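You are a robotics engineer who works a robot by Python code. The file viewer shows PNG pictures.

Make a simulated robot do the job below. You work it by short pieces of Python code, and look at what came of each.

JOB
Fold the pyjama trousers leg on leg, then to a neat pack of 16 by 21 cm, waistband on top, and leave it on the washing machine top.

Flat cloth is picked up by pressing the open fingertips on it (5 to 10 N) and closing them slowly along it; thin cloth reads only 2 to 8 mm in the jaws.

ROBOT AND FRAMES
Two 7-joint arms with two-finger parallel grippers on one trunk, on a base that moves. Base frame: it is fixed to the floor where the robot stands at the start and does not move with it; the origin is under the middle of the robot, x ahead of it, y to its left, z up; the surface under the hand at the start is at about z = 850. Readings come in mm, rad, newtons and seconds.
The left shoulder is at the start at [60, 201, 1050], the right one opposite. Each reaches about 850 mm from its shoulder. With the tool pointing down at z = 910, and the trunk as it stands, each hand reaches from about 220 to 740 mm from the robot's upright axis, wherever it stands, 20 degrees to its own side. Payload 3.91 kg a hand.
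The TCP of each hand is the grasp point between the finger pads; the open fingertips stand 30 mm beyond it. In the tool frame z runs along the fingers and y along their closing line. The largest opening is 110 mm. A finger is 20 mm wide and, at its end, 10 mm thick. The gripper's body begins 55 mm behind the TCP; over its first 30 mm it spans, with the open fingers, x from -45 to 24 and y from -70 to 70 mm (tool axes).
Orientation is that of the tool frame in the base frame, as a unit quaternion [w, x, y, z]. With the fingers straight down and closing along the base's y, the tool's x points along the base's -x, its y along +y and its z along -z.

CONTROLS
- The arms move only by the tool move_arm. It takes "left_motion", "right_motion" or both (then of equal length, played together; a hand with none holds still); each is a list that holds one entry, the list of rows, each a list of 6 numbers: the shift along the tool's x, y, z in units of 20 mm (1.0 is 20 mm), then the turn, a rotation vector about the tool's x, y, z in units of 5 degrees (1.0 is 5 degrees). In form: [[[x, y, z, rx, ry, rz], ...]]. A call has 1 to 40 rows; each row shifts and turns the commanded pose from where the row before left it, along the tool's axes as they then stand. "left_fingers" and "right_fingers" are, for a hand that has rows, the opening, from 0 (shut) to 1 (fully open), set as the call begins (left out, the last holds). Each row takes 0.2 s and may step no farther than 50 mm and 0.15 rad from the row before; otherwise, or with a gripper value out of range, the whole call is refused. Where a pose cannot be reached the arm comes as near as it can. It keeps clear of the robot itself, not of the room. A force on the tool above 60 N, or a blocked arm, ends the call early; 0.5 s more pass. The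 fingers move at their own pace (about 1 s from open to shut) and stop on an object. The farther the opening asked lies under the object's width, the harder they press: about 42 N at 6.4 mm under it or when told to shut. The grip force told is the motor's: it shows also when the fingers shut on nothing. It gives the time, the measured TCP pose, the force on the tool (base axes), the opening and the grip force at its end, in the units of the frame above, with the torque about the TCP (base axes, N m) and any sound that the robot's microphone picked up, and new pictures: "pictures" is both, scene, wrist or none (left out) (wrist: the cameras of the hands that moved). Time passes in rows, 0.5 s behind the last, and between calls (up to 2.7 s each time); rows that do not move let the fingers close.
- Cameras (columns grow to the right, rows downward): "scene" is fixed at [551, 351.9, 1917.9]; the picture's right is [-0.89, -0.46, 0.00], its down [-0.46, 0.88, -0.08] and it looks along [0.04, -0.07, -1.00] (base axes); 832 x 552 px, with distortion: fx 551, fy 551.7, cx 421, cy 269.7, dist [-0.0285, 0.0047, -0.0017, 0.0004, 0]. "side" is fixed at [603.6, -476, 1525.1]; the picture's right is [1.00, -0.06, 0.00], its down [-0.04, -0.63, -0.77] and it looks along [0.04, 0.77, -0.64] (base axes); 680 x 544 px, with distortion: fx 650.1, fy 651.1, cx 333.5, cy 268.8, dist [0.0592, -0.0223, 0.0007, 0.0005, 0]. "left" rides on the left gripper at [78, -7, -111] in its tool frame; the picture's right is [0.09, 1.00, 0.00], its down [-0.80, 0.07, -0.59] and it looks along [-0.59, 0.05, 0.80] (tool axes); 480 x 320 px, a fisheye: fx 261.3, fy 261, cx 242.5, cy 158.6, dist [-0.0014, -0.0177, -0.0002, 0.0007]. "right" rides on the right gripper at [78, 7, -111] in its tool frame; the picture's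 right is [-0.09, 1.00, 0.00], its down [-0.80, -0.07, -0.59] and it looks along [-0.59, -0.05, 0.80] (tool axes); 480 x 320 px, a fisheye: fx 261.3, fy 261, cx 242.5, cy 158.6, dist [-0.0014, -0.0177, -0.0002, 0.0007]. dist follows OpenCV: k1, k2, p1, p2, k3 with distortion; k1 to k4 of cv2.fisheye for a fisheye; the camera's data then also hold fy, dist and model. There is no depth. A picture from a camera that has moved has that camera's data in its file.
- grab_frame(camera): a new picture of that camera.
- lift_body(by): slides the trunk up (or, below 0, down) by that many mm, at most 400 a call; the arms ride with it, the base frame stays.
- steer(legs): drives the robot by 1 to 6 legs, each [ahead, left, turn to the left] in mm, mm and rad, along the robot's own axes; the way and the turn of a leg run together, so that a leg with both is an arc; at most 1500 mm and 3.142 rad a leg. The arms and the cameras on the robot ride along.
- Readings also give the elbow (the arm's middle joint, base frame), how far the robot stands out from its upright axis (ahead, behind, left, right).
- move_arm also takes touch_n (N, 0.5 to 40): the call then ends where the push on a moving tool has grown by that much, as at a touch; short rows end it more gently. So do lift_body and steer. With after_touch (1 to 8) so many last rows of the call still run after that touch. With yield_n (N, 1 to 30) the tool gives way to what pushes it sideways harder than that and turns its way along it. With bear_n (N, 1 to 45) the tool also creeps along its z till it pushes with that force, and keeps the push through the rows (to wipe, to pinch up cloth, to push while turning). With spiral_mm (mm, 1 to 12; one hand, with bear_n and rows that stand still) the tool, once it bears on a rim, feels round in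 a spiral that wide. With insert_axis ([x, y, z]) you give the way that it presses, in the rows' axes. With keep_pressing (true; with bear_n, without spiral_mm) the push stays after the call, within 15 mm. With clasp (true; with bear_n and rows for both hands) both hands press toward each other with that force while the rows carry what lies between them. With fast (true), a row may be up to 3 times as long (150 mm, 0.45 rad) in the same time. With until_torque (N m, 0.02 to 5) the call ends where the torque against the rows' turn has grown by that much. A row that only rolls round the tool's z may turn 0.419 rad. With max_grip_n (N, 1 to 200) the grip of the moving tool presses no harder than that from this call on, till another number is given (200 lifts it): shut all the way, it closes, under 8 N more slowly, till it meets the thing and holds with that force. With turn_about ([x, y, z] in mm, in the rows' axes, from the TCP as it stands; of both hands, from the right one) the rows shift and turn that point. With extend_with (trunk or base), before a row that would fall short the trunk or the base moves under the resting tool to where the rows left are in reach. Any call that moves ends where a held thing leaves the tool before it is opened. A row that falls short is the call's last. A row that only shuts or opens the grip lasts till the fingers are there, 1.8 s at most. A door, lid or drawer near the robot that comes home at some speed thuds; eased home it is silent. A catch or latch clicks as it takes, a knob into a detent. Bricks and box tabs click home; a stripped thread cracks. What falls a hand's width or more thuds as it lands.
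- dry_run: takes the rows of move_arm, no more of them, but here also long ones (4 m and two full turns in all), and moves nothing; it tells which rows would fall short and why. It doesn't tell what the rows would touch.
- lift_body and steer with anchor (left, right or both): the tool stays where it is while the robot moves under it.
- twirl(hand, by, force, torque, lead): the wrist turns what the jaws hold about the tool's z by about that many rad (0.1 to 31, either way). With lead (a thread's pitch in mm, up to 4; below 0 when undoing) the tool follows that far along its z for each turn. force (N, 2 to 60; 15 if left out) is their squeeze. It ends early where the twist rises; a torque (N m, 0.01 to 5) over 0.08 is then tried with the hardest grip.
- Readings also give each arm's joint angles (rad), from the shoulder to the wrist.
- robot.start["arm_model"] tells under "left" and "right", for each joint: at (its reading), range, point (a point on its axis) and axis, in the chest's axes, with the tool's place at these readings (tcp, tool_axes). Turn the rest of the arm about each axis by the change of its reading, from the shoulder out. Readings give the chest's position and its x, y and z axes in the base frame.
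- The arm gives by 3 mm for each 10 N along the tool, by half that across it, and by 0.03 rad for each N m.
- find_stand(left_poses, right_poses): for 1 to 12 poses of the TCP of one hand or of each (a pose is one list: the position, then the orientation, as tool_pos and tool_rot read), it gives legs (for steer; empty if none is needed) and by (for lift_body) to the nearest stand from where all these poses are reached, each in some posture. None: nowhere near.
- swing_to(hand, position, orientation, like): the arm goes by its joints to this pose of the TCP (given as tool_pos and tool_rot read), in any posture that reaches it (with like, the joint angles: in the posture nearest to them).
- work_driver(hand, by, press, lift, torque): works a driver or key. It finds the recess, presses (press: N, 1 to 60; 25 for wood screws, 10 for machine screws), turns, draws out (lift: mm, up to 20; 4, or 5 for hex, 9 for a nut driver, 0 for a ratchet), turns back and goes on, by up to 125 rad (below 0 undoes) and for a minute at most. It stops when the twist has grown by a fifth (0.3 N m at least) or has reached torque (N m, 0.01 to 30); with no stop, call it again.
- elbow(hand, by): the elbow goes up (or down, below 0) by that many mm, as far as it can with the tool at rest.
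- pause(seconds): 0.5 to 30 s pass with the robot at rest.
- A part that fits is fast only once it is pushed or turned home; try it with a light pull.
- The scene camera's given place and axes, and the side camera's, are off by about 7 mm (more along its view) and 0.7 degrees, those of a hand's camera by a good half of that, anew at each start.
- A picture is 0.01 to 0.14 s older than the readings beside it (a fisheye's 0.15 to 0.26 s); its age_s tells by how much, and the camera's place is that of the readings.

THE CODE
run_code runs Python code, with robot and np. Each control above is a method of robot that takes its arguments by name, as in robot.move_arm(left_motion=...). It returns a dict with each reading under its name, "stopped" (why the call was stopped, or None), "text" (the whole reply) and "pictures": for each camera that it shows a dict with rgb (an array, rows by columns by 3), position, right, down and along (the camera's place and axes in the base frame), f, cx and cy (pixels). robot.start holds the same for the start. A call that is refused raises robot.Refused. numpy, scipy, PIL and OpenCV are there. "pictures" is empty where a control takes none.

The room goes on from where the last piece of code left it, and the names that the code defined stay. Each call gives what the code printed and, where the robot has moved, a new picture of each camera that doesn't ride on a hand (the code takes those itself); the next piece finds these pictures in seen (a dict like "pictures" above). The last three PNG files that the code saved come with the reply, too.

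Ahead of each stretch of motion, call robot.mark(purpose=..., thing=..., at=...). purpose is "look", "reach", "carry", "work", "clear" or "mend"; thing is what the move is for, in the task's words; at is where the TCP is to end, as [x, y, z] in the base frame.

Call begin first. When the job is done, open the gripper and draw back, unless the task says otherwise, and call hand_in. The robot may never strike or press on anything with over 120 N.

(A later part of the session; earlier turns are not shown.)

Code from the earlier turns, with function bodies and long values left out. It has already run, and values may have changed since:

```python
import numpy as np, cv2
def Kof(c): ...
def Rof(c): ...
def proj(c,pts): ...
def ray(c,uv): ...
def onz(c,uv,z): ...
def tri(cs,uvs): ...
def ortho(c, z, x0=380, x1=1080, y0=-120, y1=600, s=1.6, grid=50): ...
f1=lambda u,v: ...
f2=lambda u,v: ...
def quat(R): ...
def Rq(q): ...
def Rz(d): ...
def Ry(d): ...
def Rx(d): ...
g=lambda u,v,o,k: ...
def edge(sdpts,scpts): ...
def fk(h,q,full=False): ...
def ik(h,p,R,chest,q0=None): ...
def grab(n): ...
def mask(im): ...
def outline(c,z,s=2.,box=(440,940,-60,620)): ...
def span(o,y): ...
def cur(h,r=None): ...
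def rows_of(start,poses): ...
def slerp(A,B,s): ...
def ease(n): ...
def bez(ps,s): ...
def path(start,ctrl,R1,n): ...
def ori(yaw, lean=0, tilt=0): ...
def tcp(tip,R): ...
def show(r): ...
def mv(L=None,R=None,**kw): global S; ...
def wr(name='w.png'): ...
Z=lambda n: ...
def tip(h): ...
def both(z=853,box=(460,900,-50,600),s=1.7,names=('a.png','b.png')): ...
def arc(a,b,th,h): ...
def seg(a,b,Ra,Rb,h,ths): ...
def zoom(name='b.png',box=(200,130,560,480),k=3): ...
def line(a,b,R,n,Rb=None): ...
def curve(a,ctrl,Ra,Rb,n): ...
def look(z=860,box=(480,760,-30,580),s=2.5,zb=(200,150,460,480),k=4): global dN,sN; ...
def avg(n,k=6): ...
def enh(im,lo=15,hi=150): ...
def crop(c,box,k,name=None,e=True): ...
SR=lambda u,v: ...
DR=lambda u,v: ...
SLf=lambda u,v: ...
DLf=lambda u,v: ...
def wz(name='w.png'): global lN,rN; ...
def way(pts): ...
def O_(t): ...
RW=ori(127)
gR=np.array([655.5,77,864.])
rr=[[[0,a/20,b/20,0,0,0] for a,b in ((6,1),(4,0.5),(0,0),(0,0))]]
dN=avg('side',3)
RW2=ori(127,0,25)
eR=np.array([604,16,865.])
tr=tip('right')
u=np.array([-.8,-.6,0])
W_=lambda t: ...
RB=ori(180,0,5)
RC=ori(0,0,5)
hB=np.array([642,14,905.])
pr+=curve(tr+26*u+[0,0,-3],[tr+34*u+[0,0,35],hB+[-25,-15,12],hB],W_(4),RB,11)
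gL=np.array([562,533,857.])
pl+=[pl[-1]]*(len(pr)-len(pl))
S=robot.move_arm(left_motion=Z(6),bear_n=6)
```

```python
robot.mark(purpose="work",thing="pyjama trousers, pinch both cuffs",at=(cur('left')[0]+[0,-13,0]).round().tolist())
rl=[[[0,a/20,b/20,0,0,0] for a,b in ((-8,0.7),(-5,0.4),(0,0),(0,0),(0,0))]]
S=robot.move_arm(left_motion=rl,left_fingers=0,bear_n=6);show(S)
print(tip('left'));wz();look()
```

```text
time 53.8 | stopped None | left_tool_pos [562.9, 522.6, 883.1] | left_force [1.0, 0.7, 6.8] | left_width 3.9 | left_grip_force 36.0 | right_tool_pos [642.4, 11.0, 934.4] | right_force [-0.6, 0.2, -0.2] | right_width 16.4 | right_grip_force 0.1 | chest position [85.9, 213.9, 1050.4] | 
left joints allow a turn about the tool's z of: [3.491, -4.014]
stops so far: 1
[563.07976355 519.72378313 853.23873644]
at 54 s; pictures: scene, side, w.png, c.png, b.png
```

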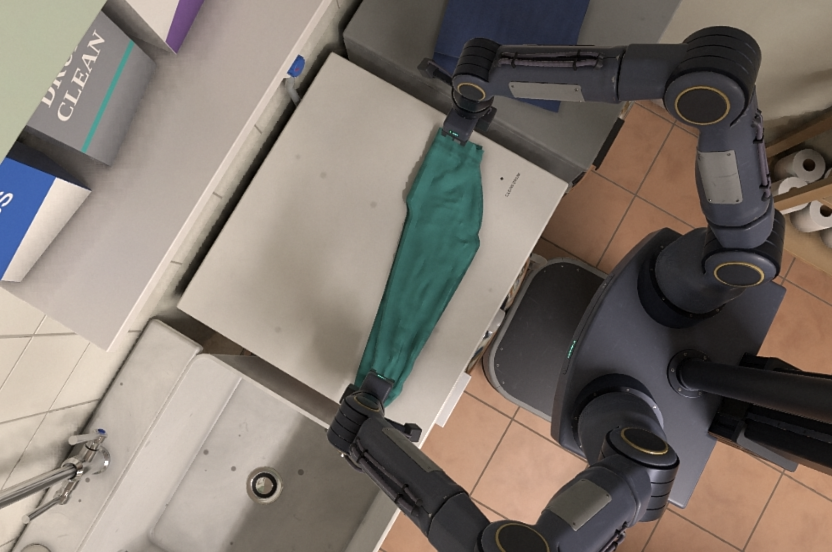

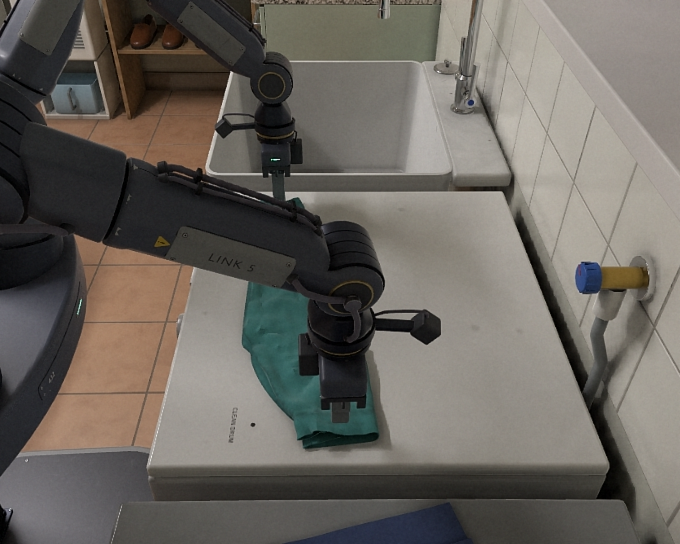

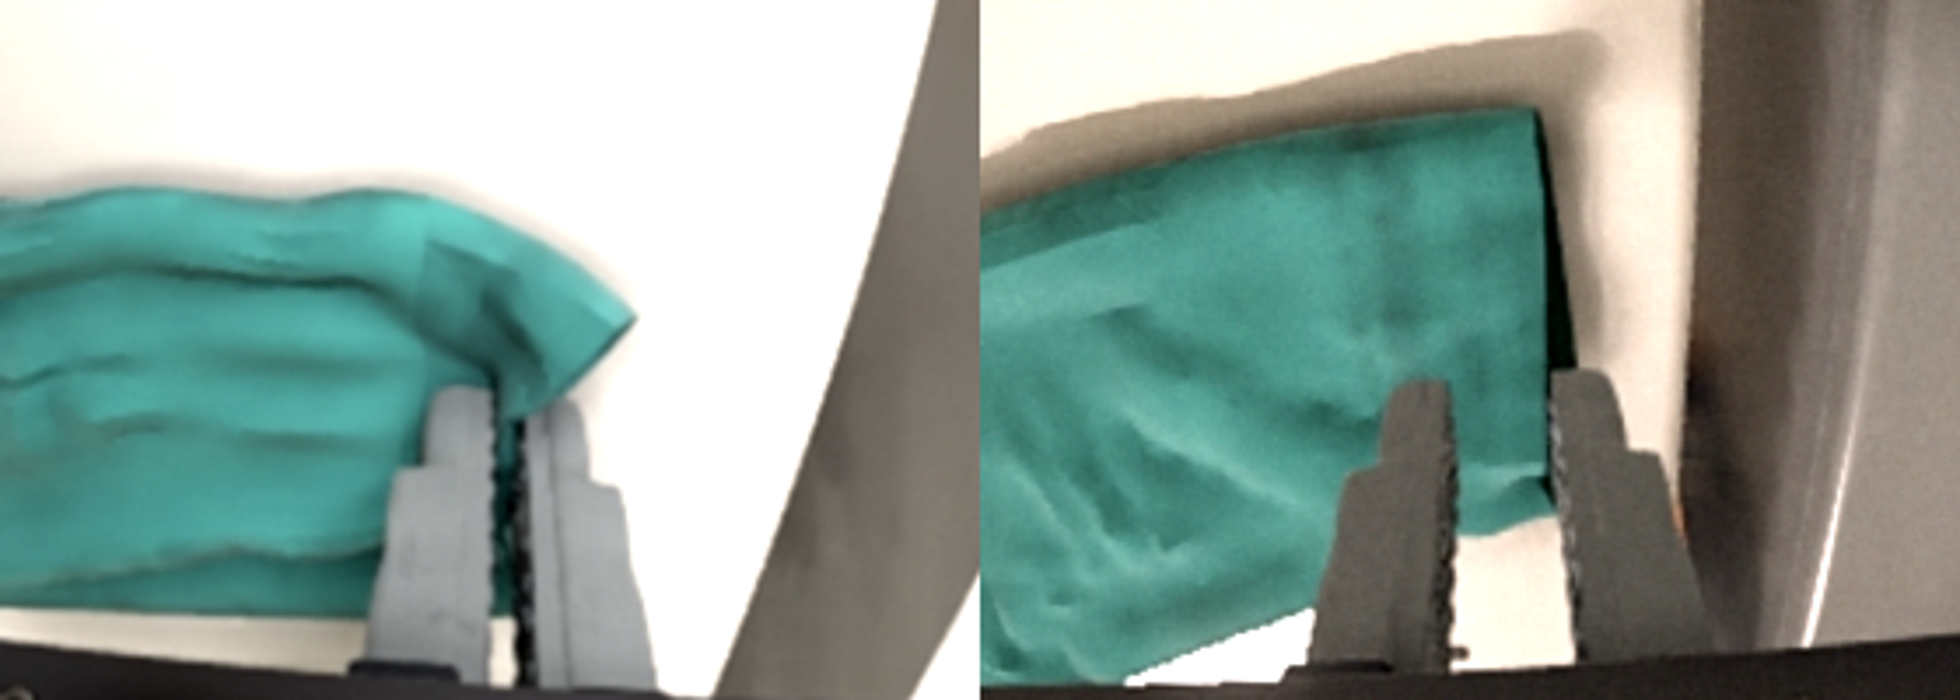

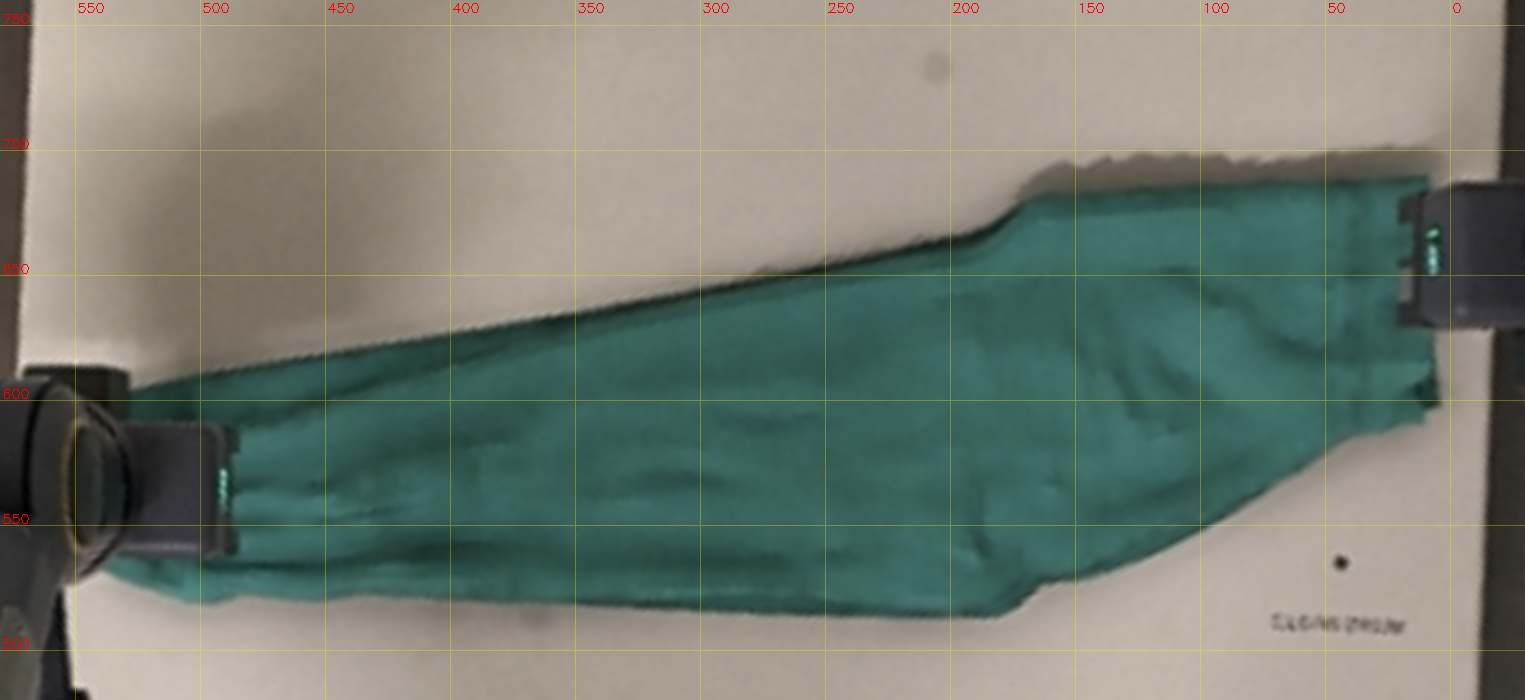

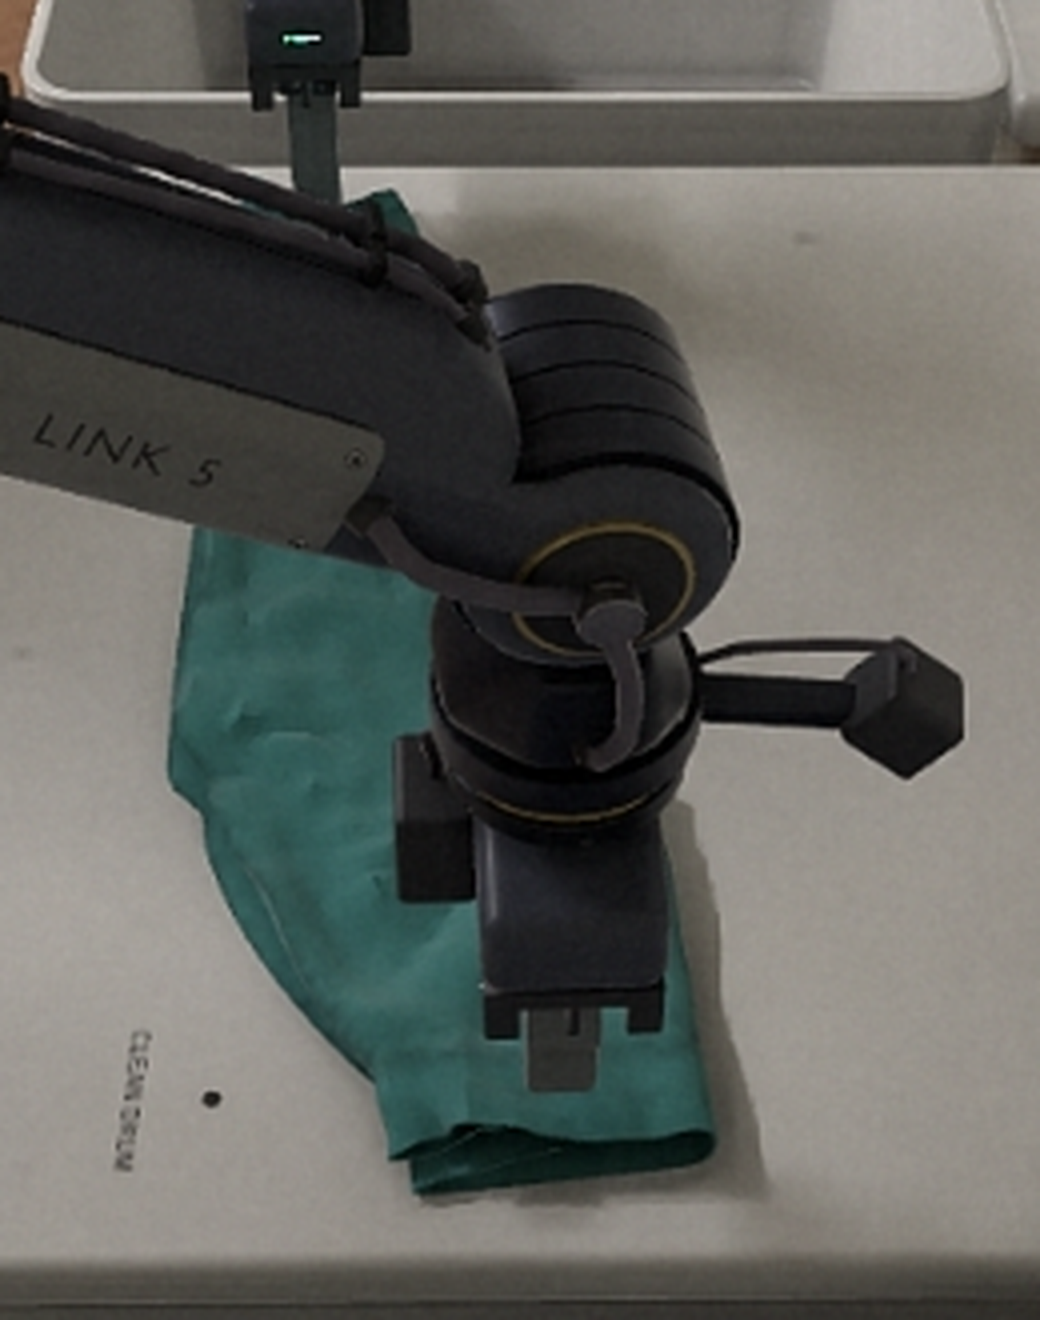

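```python
RC2=ori(0,0,-13);RC3=ori(0,0,-30)
apex=np.array([570,412,957.]);eL=np.array([577,308,868.])
robot.mark(purpose="work",thing="pyjama trousers, fold cuffs over",at=tcp(eL,RC3).round().tolist())
mv(curve(tip('left'),[[563,505,890],[567,450,950],apex],cur('left')[1],RC2,10))
print(tip('left'));wz();look()
```

```text
time 57.0 | stopped None | left_tool_pos [570.2, 404.8, 983.4] | left_force [0.0, 0.2, -0.2] | left_width 3.8 | left_grip_force 35.5 | right_tool_pos [642.4, 10.8, 934.4] | right_force [-0.3, 0.0, 0.0] | right_width 16.4 | right_grip_force 0.1 | chest position [86.2, 213.6, 1050.4] | 
left joints allow a turn about the tool's z of: [3.84, -3.665]
stops so far: 1
[570.20696344 411.71469586 954.20775903]
at 57 s; pictures: scene, side, w.png, c.png, b.png
```

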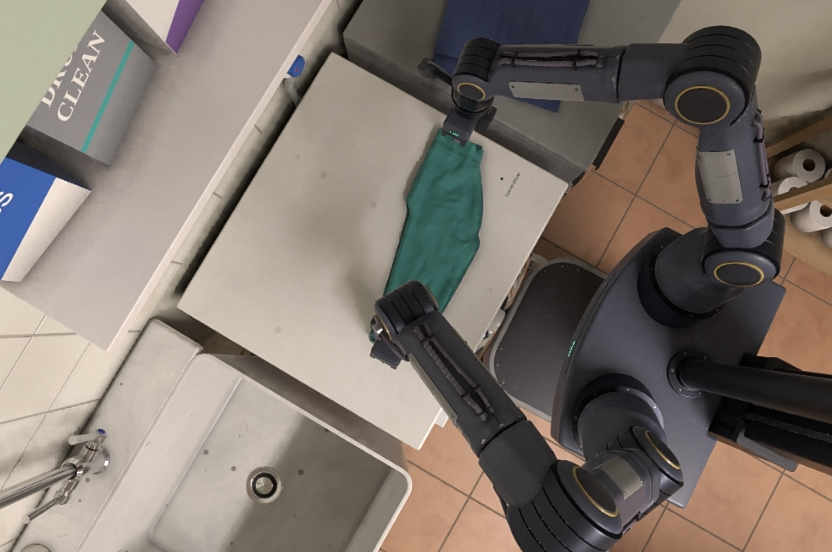

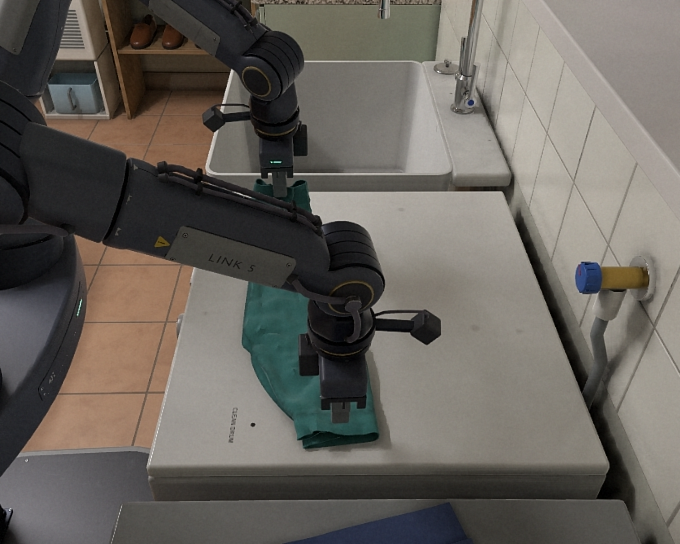

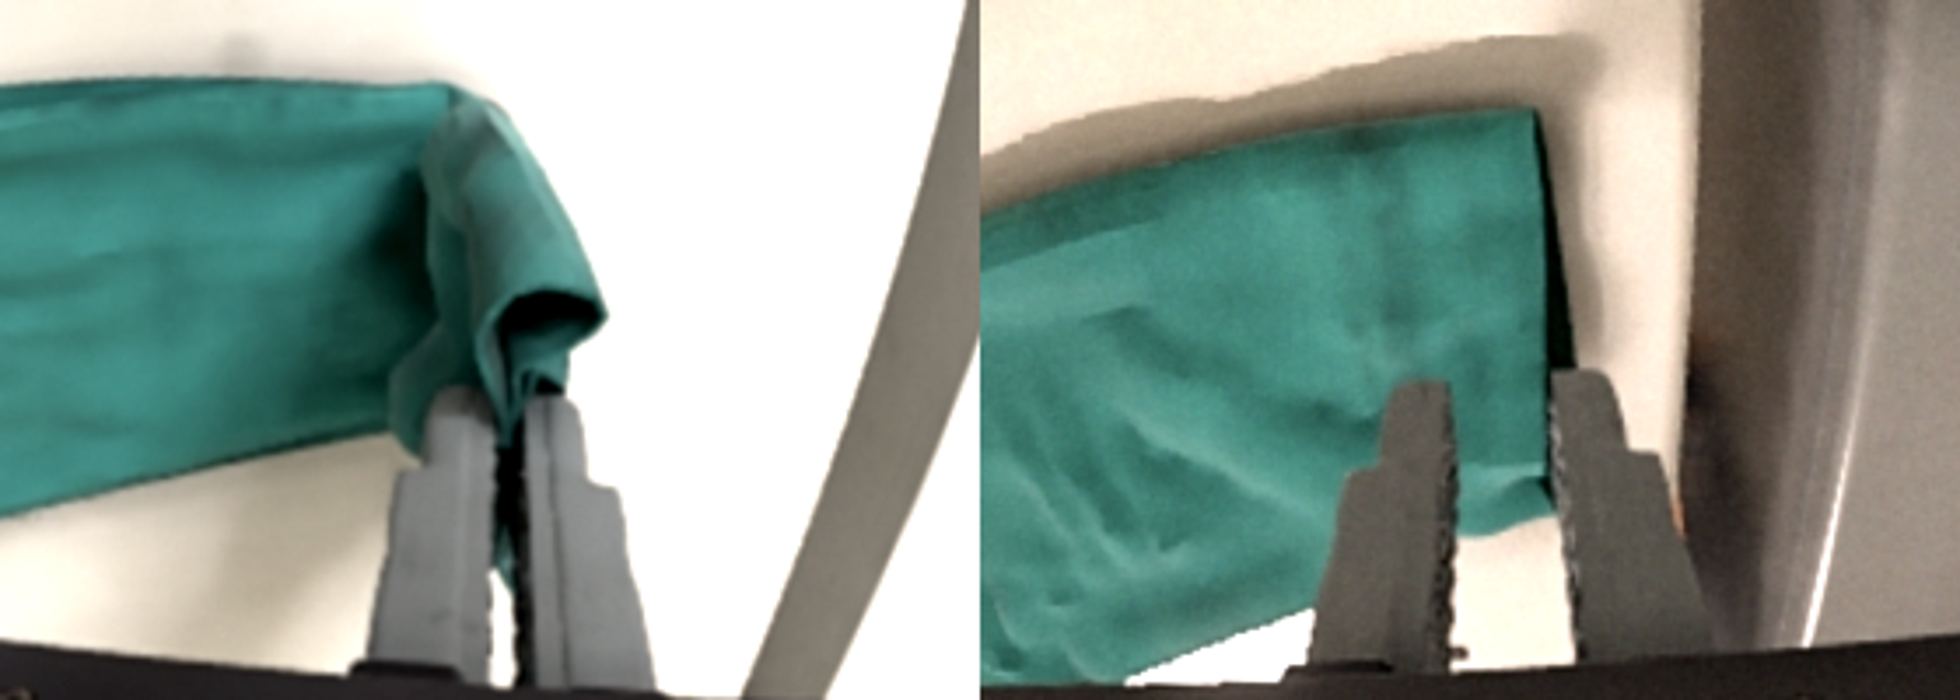

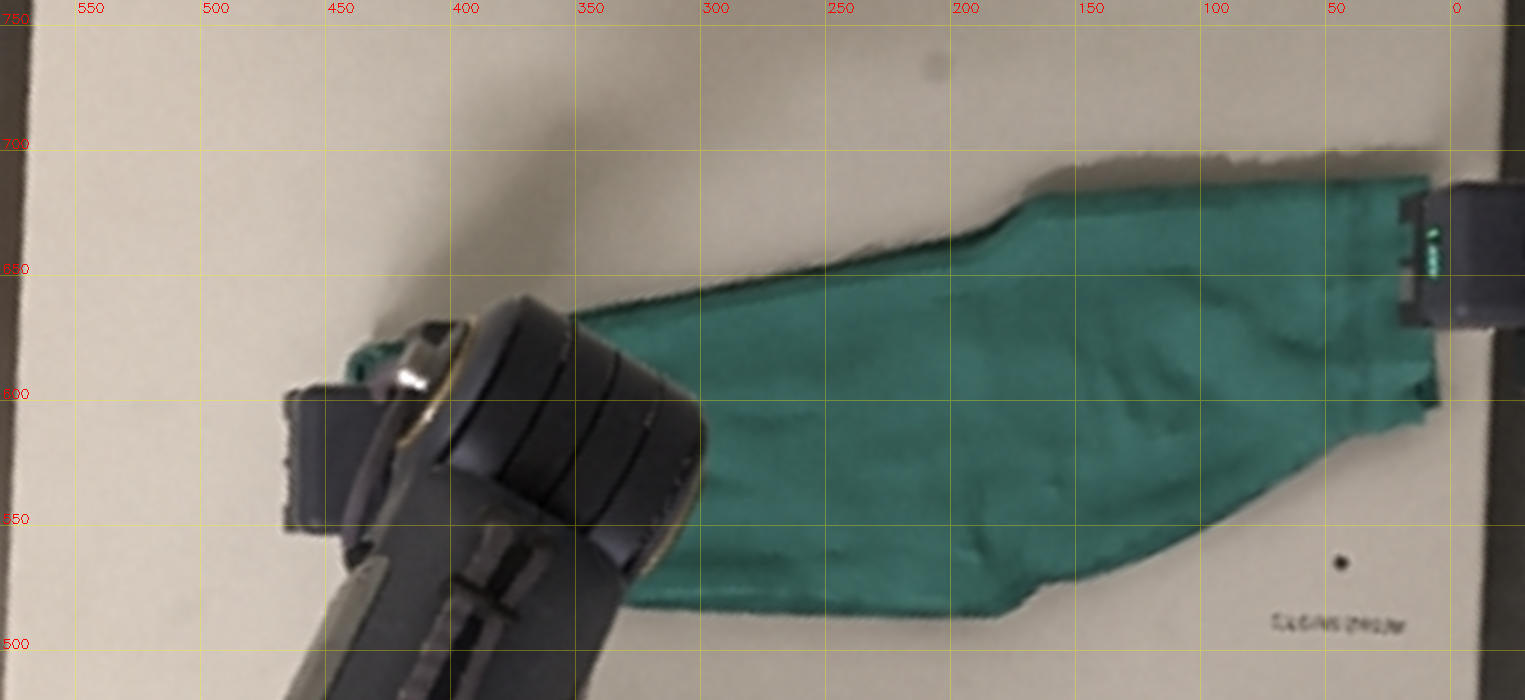

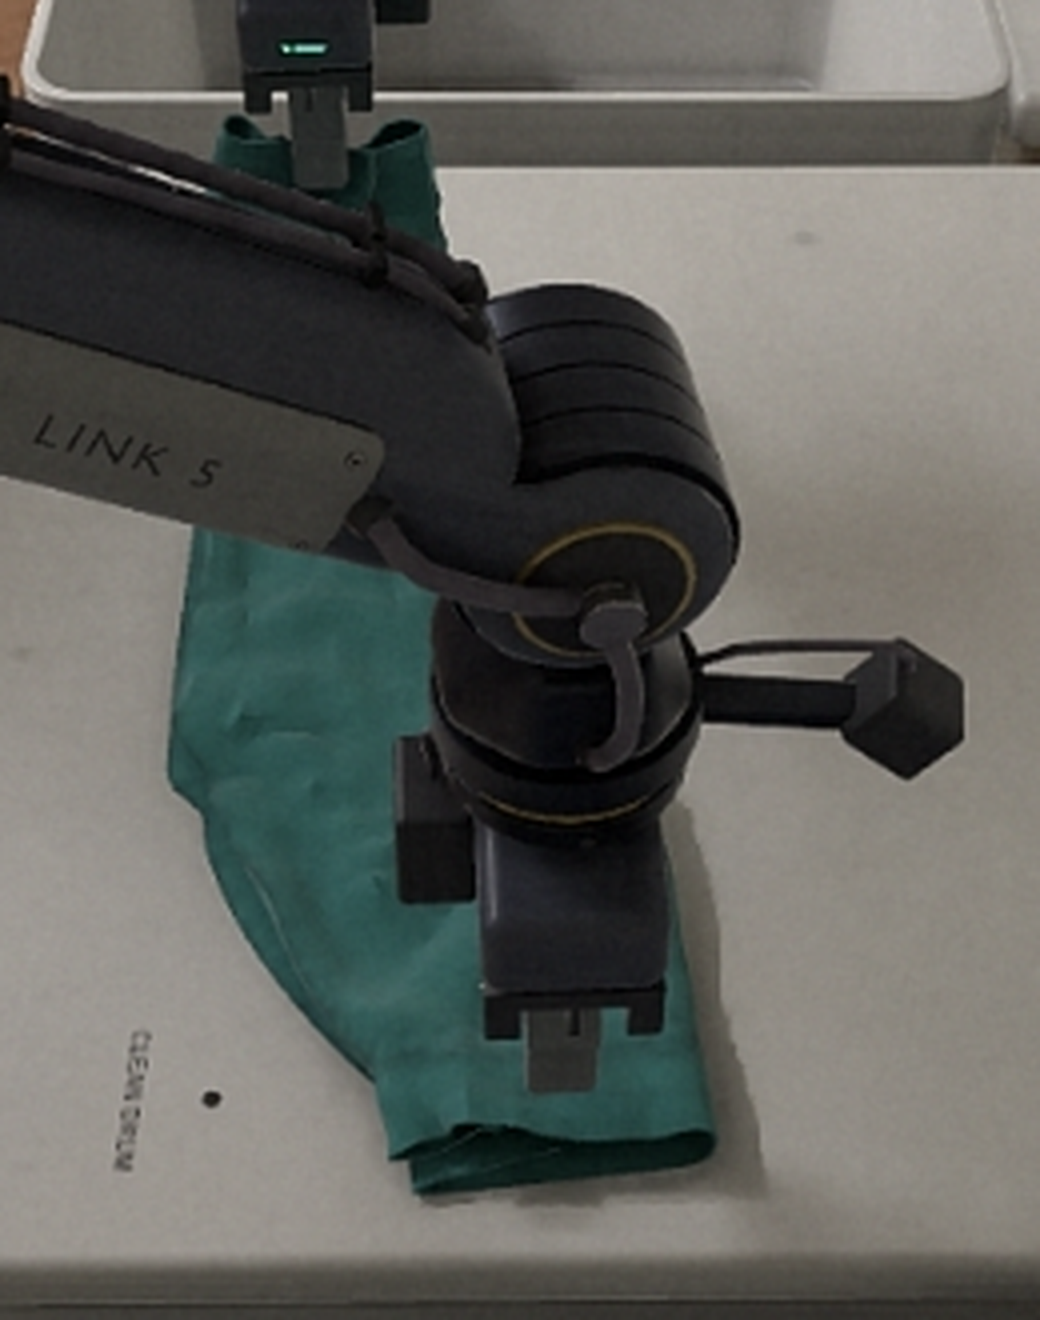

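```python
eL=np.array([577,312,869.])
mv(line(tip('left'),eL,cur('left')[1],9,RC3))
print(tip('left'));wz();look()
```

```text
time 59.2 | stopped None | left_tool_pos [577.1, 296.8, 895.0] | left_force [0.0, 0.5, 0.1] | left_width 3.8 | left_grip_force 34.6 | right_tool_pos [642.4, 10.3, 934.3] | right_force [-0.3, 0.1, 0.0] | right_width 16.4 | right_grip_force 0.0 | chest position [86.4, 213.1, 1050.4] | 
left joints allow a turn about the tool's z of: [4.189, -3.316]
stops so far: 1
[576.95303601 311.80772311 869.02411409]
at 59 s; pictures: scene, side, w.png, c.png, b.png
```

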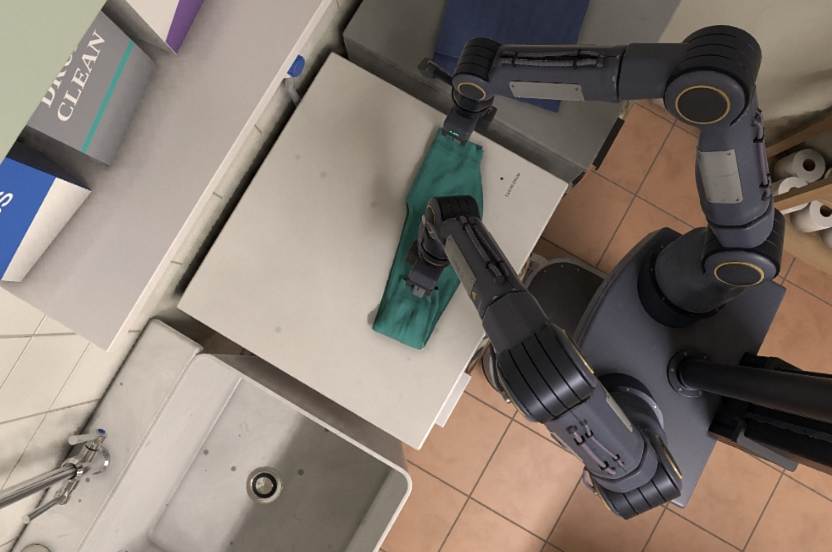

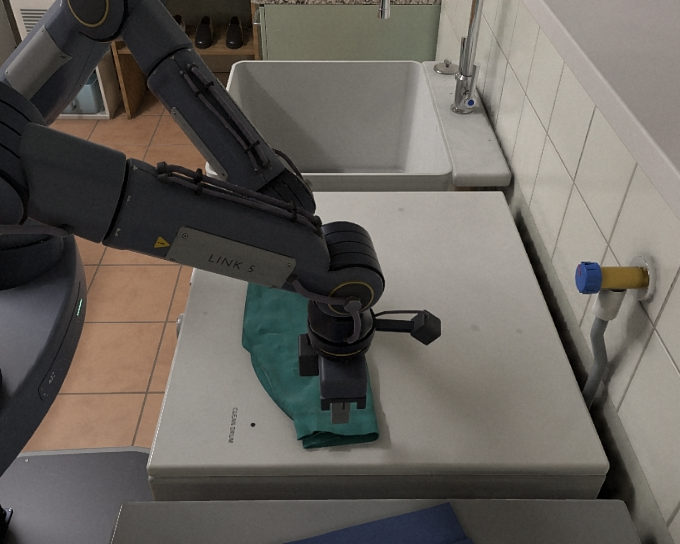

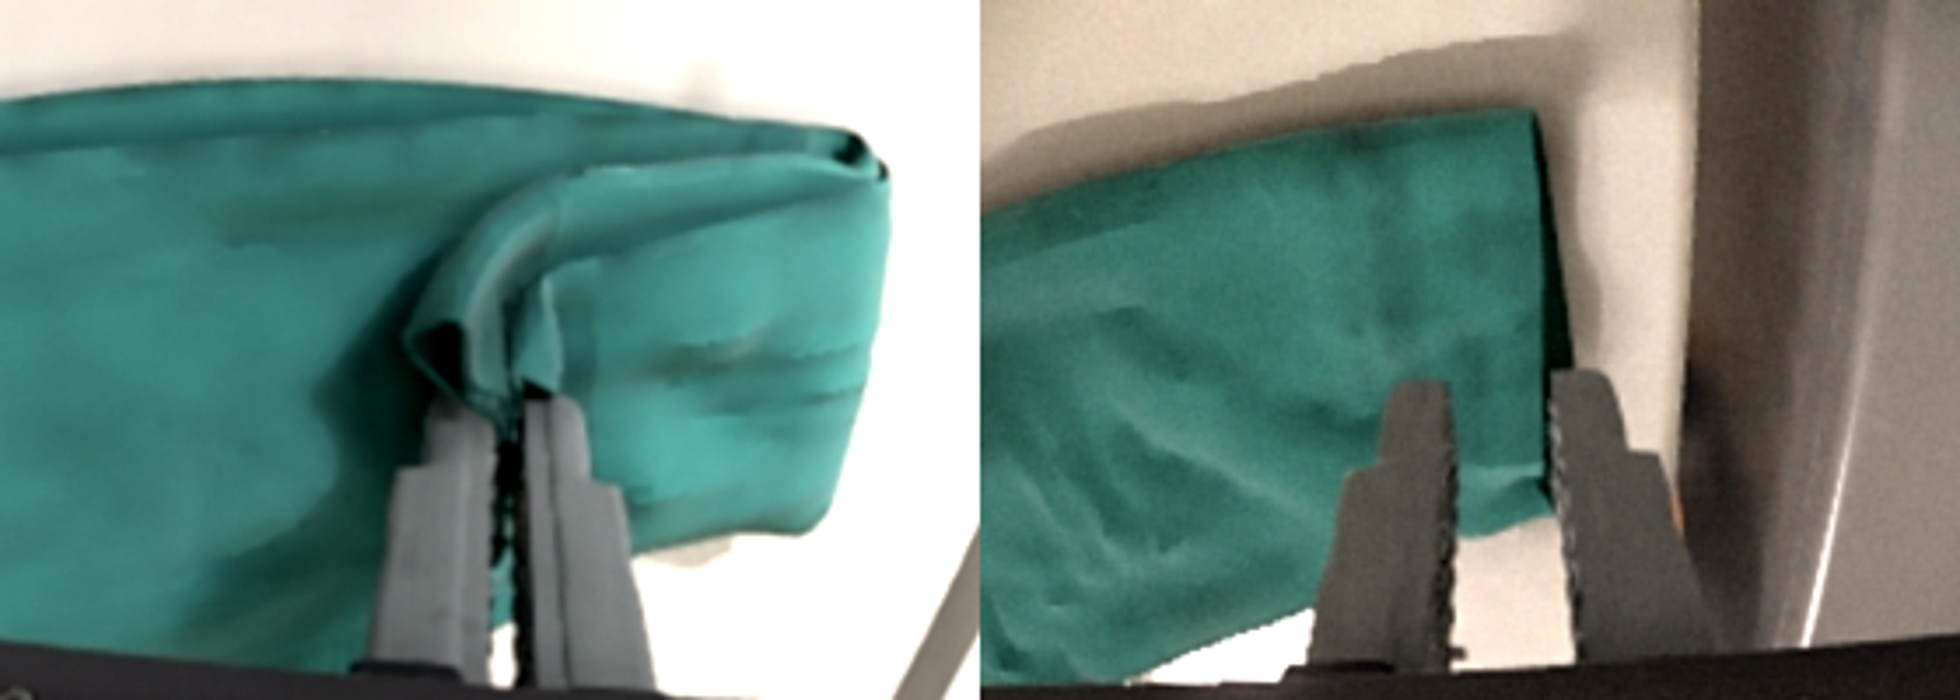

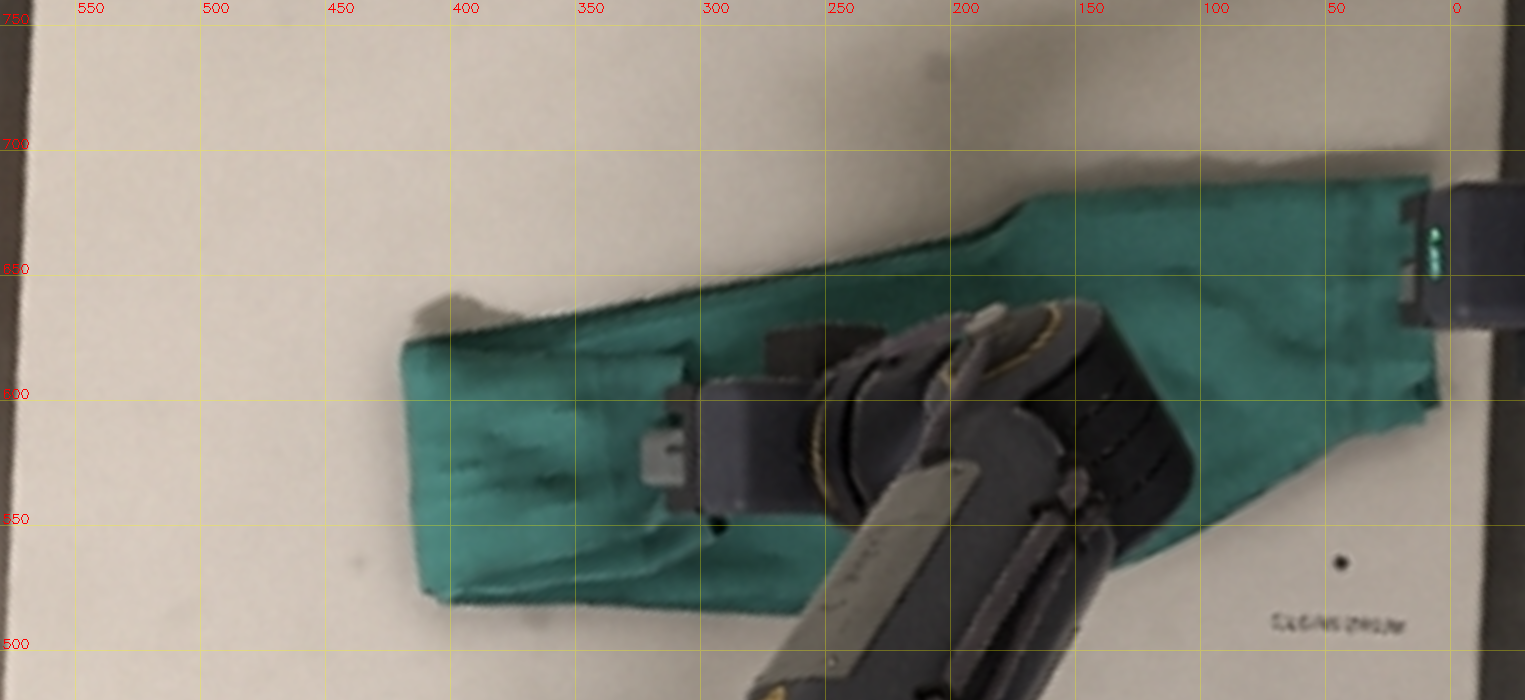

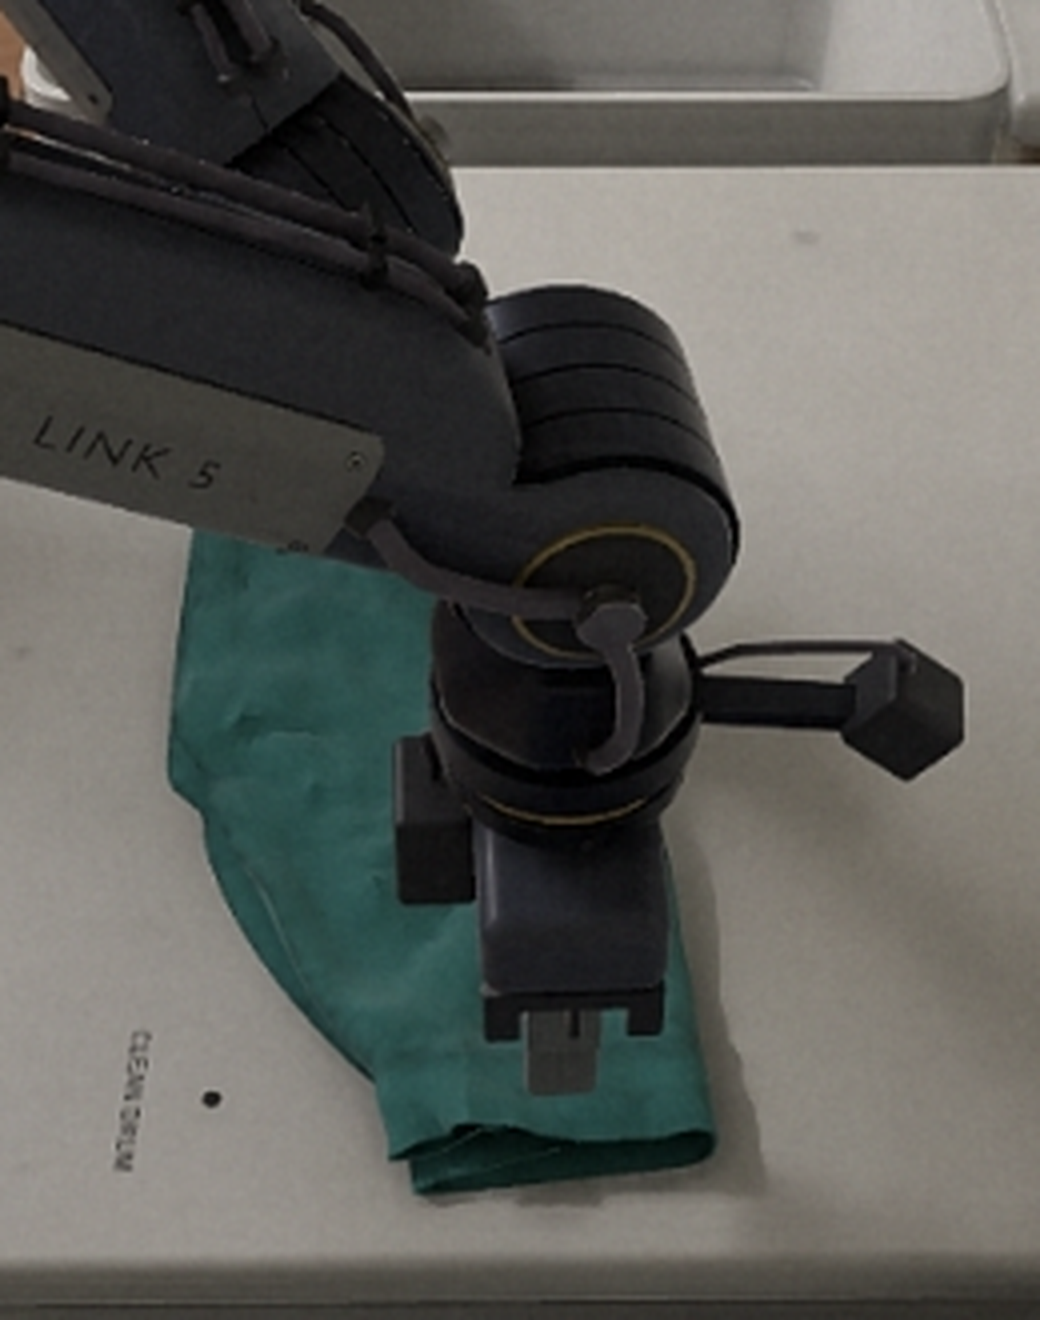

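```python
C_=lambda t:ori(0,0,t)
pl=way([([577,308,869.5],C_(-28)),([577,304,869],C_(-22)),([577,297,867.5],C_(-15)),([577,287,866.5],C_(-9)),([577,277,866.5],C_(-5)),([576,270,871],C_(-3))])
park=np.array([470,580,965.])
pl+=curve(np.array([576,270,871.]),[[574,262,950],[500,430,975],park],C_(-3),C_(0),16)
RB=ori(178,0,5);gR=np.array([633,17,860.])
pr=line(tip('right'),gR,cur('right')[1],10,RB);pr=[cur('right')]*(len(pl)-len(pr))+pr
print(robot.dry_run(left_motion=rows_of(cur('left'),pl),right_motion=rows_of(cur('right'),pr))['text'])
robot.mark(purpose="reach",thing="pyjama trousers, waistband",at=tcp(gR,RB).round().tolist())
mv(pl,pr,left_fingers=0.17,right_fingers=41/110)
print(tip('right'));wz();look()
```

```text
every row is in reach
time 64.6 | stopped None | left_tool_pos [470.5, 580.1, 995.1] | left_force [0.0, 0.0, -0.1] | left_width 18.8 | left_grip_force 0.0 | right_tool_pos [632.8, 15.1, 890.2] | right_force [-0.2, 0.3, -0.4] | right_width 41.4 | right_grip_force 0.1 | chest position [85.8, 214.0, 1050.0] | 
left joints allow a turn about the tool's z of: [2.967, -3.142]
right joints allow a turn about the tool's z of: [6.283, -0.349]
stops so far: 1
[632.83779161  17.79670133 860.32147303]
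at 65 s; pictures: scene, side, w.png, c.png, b.png
```

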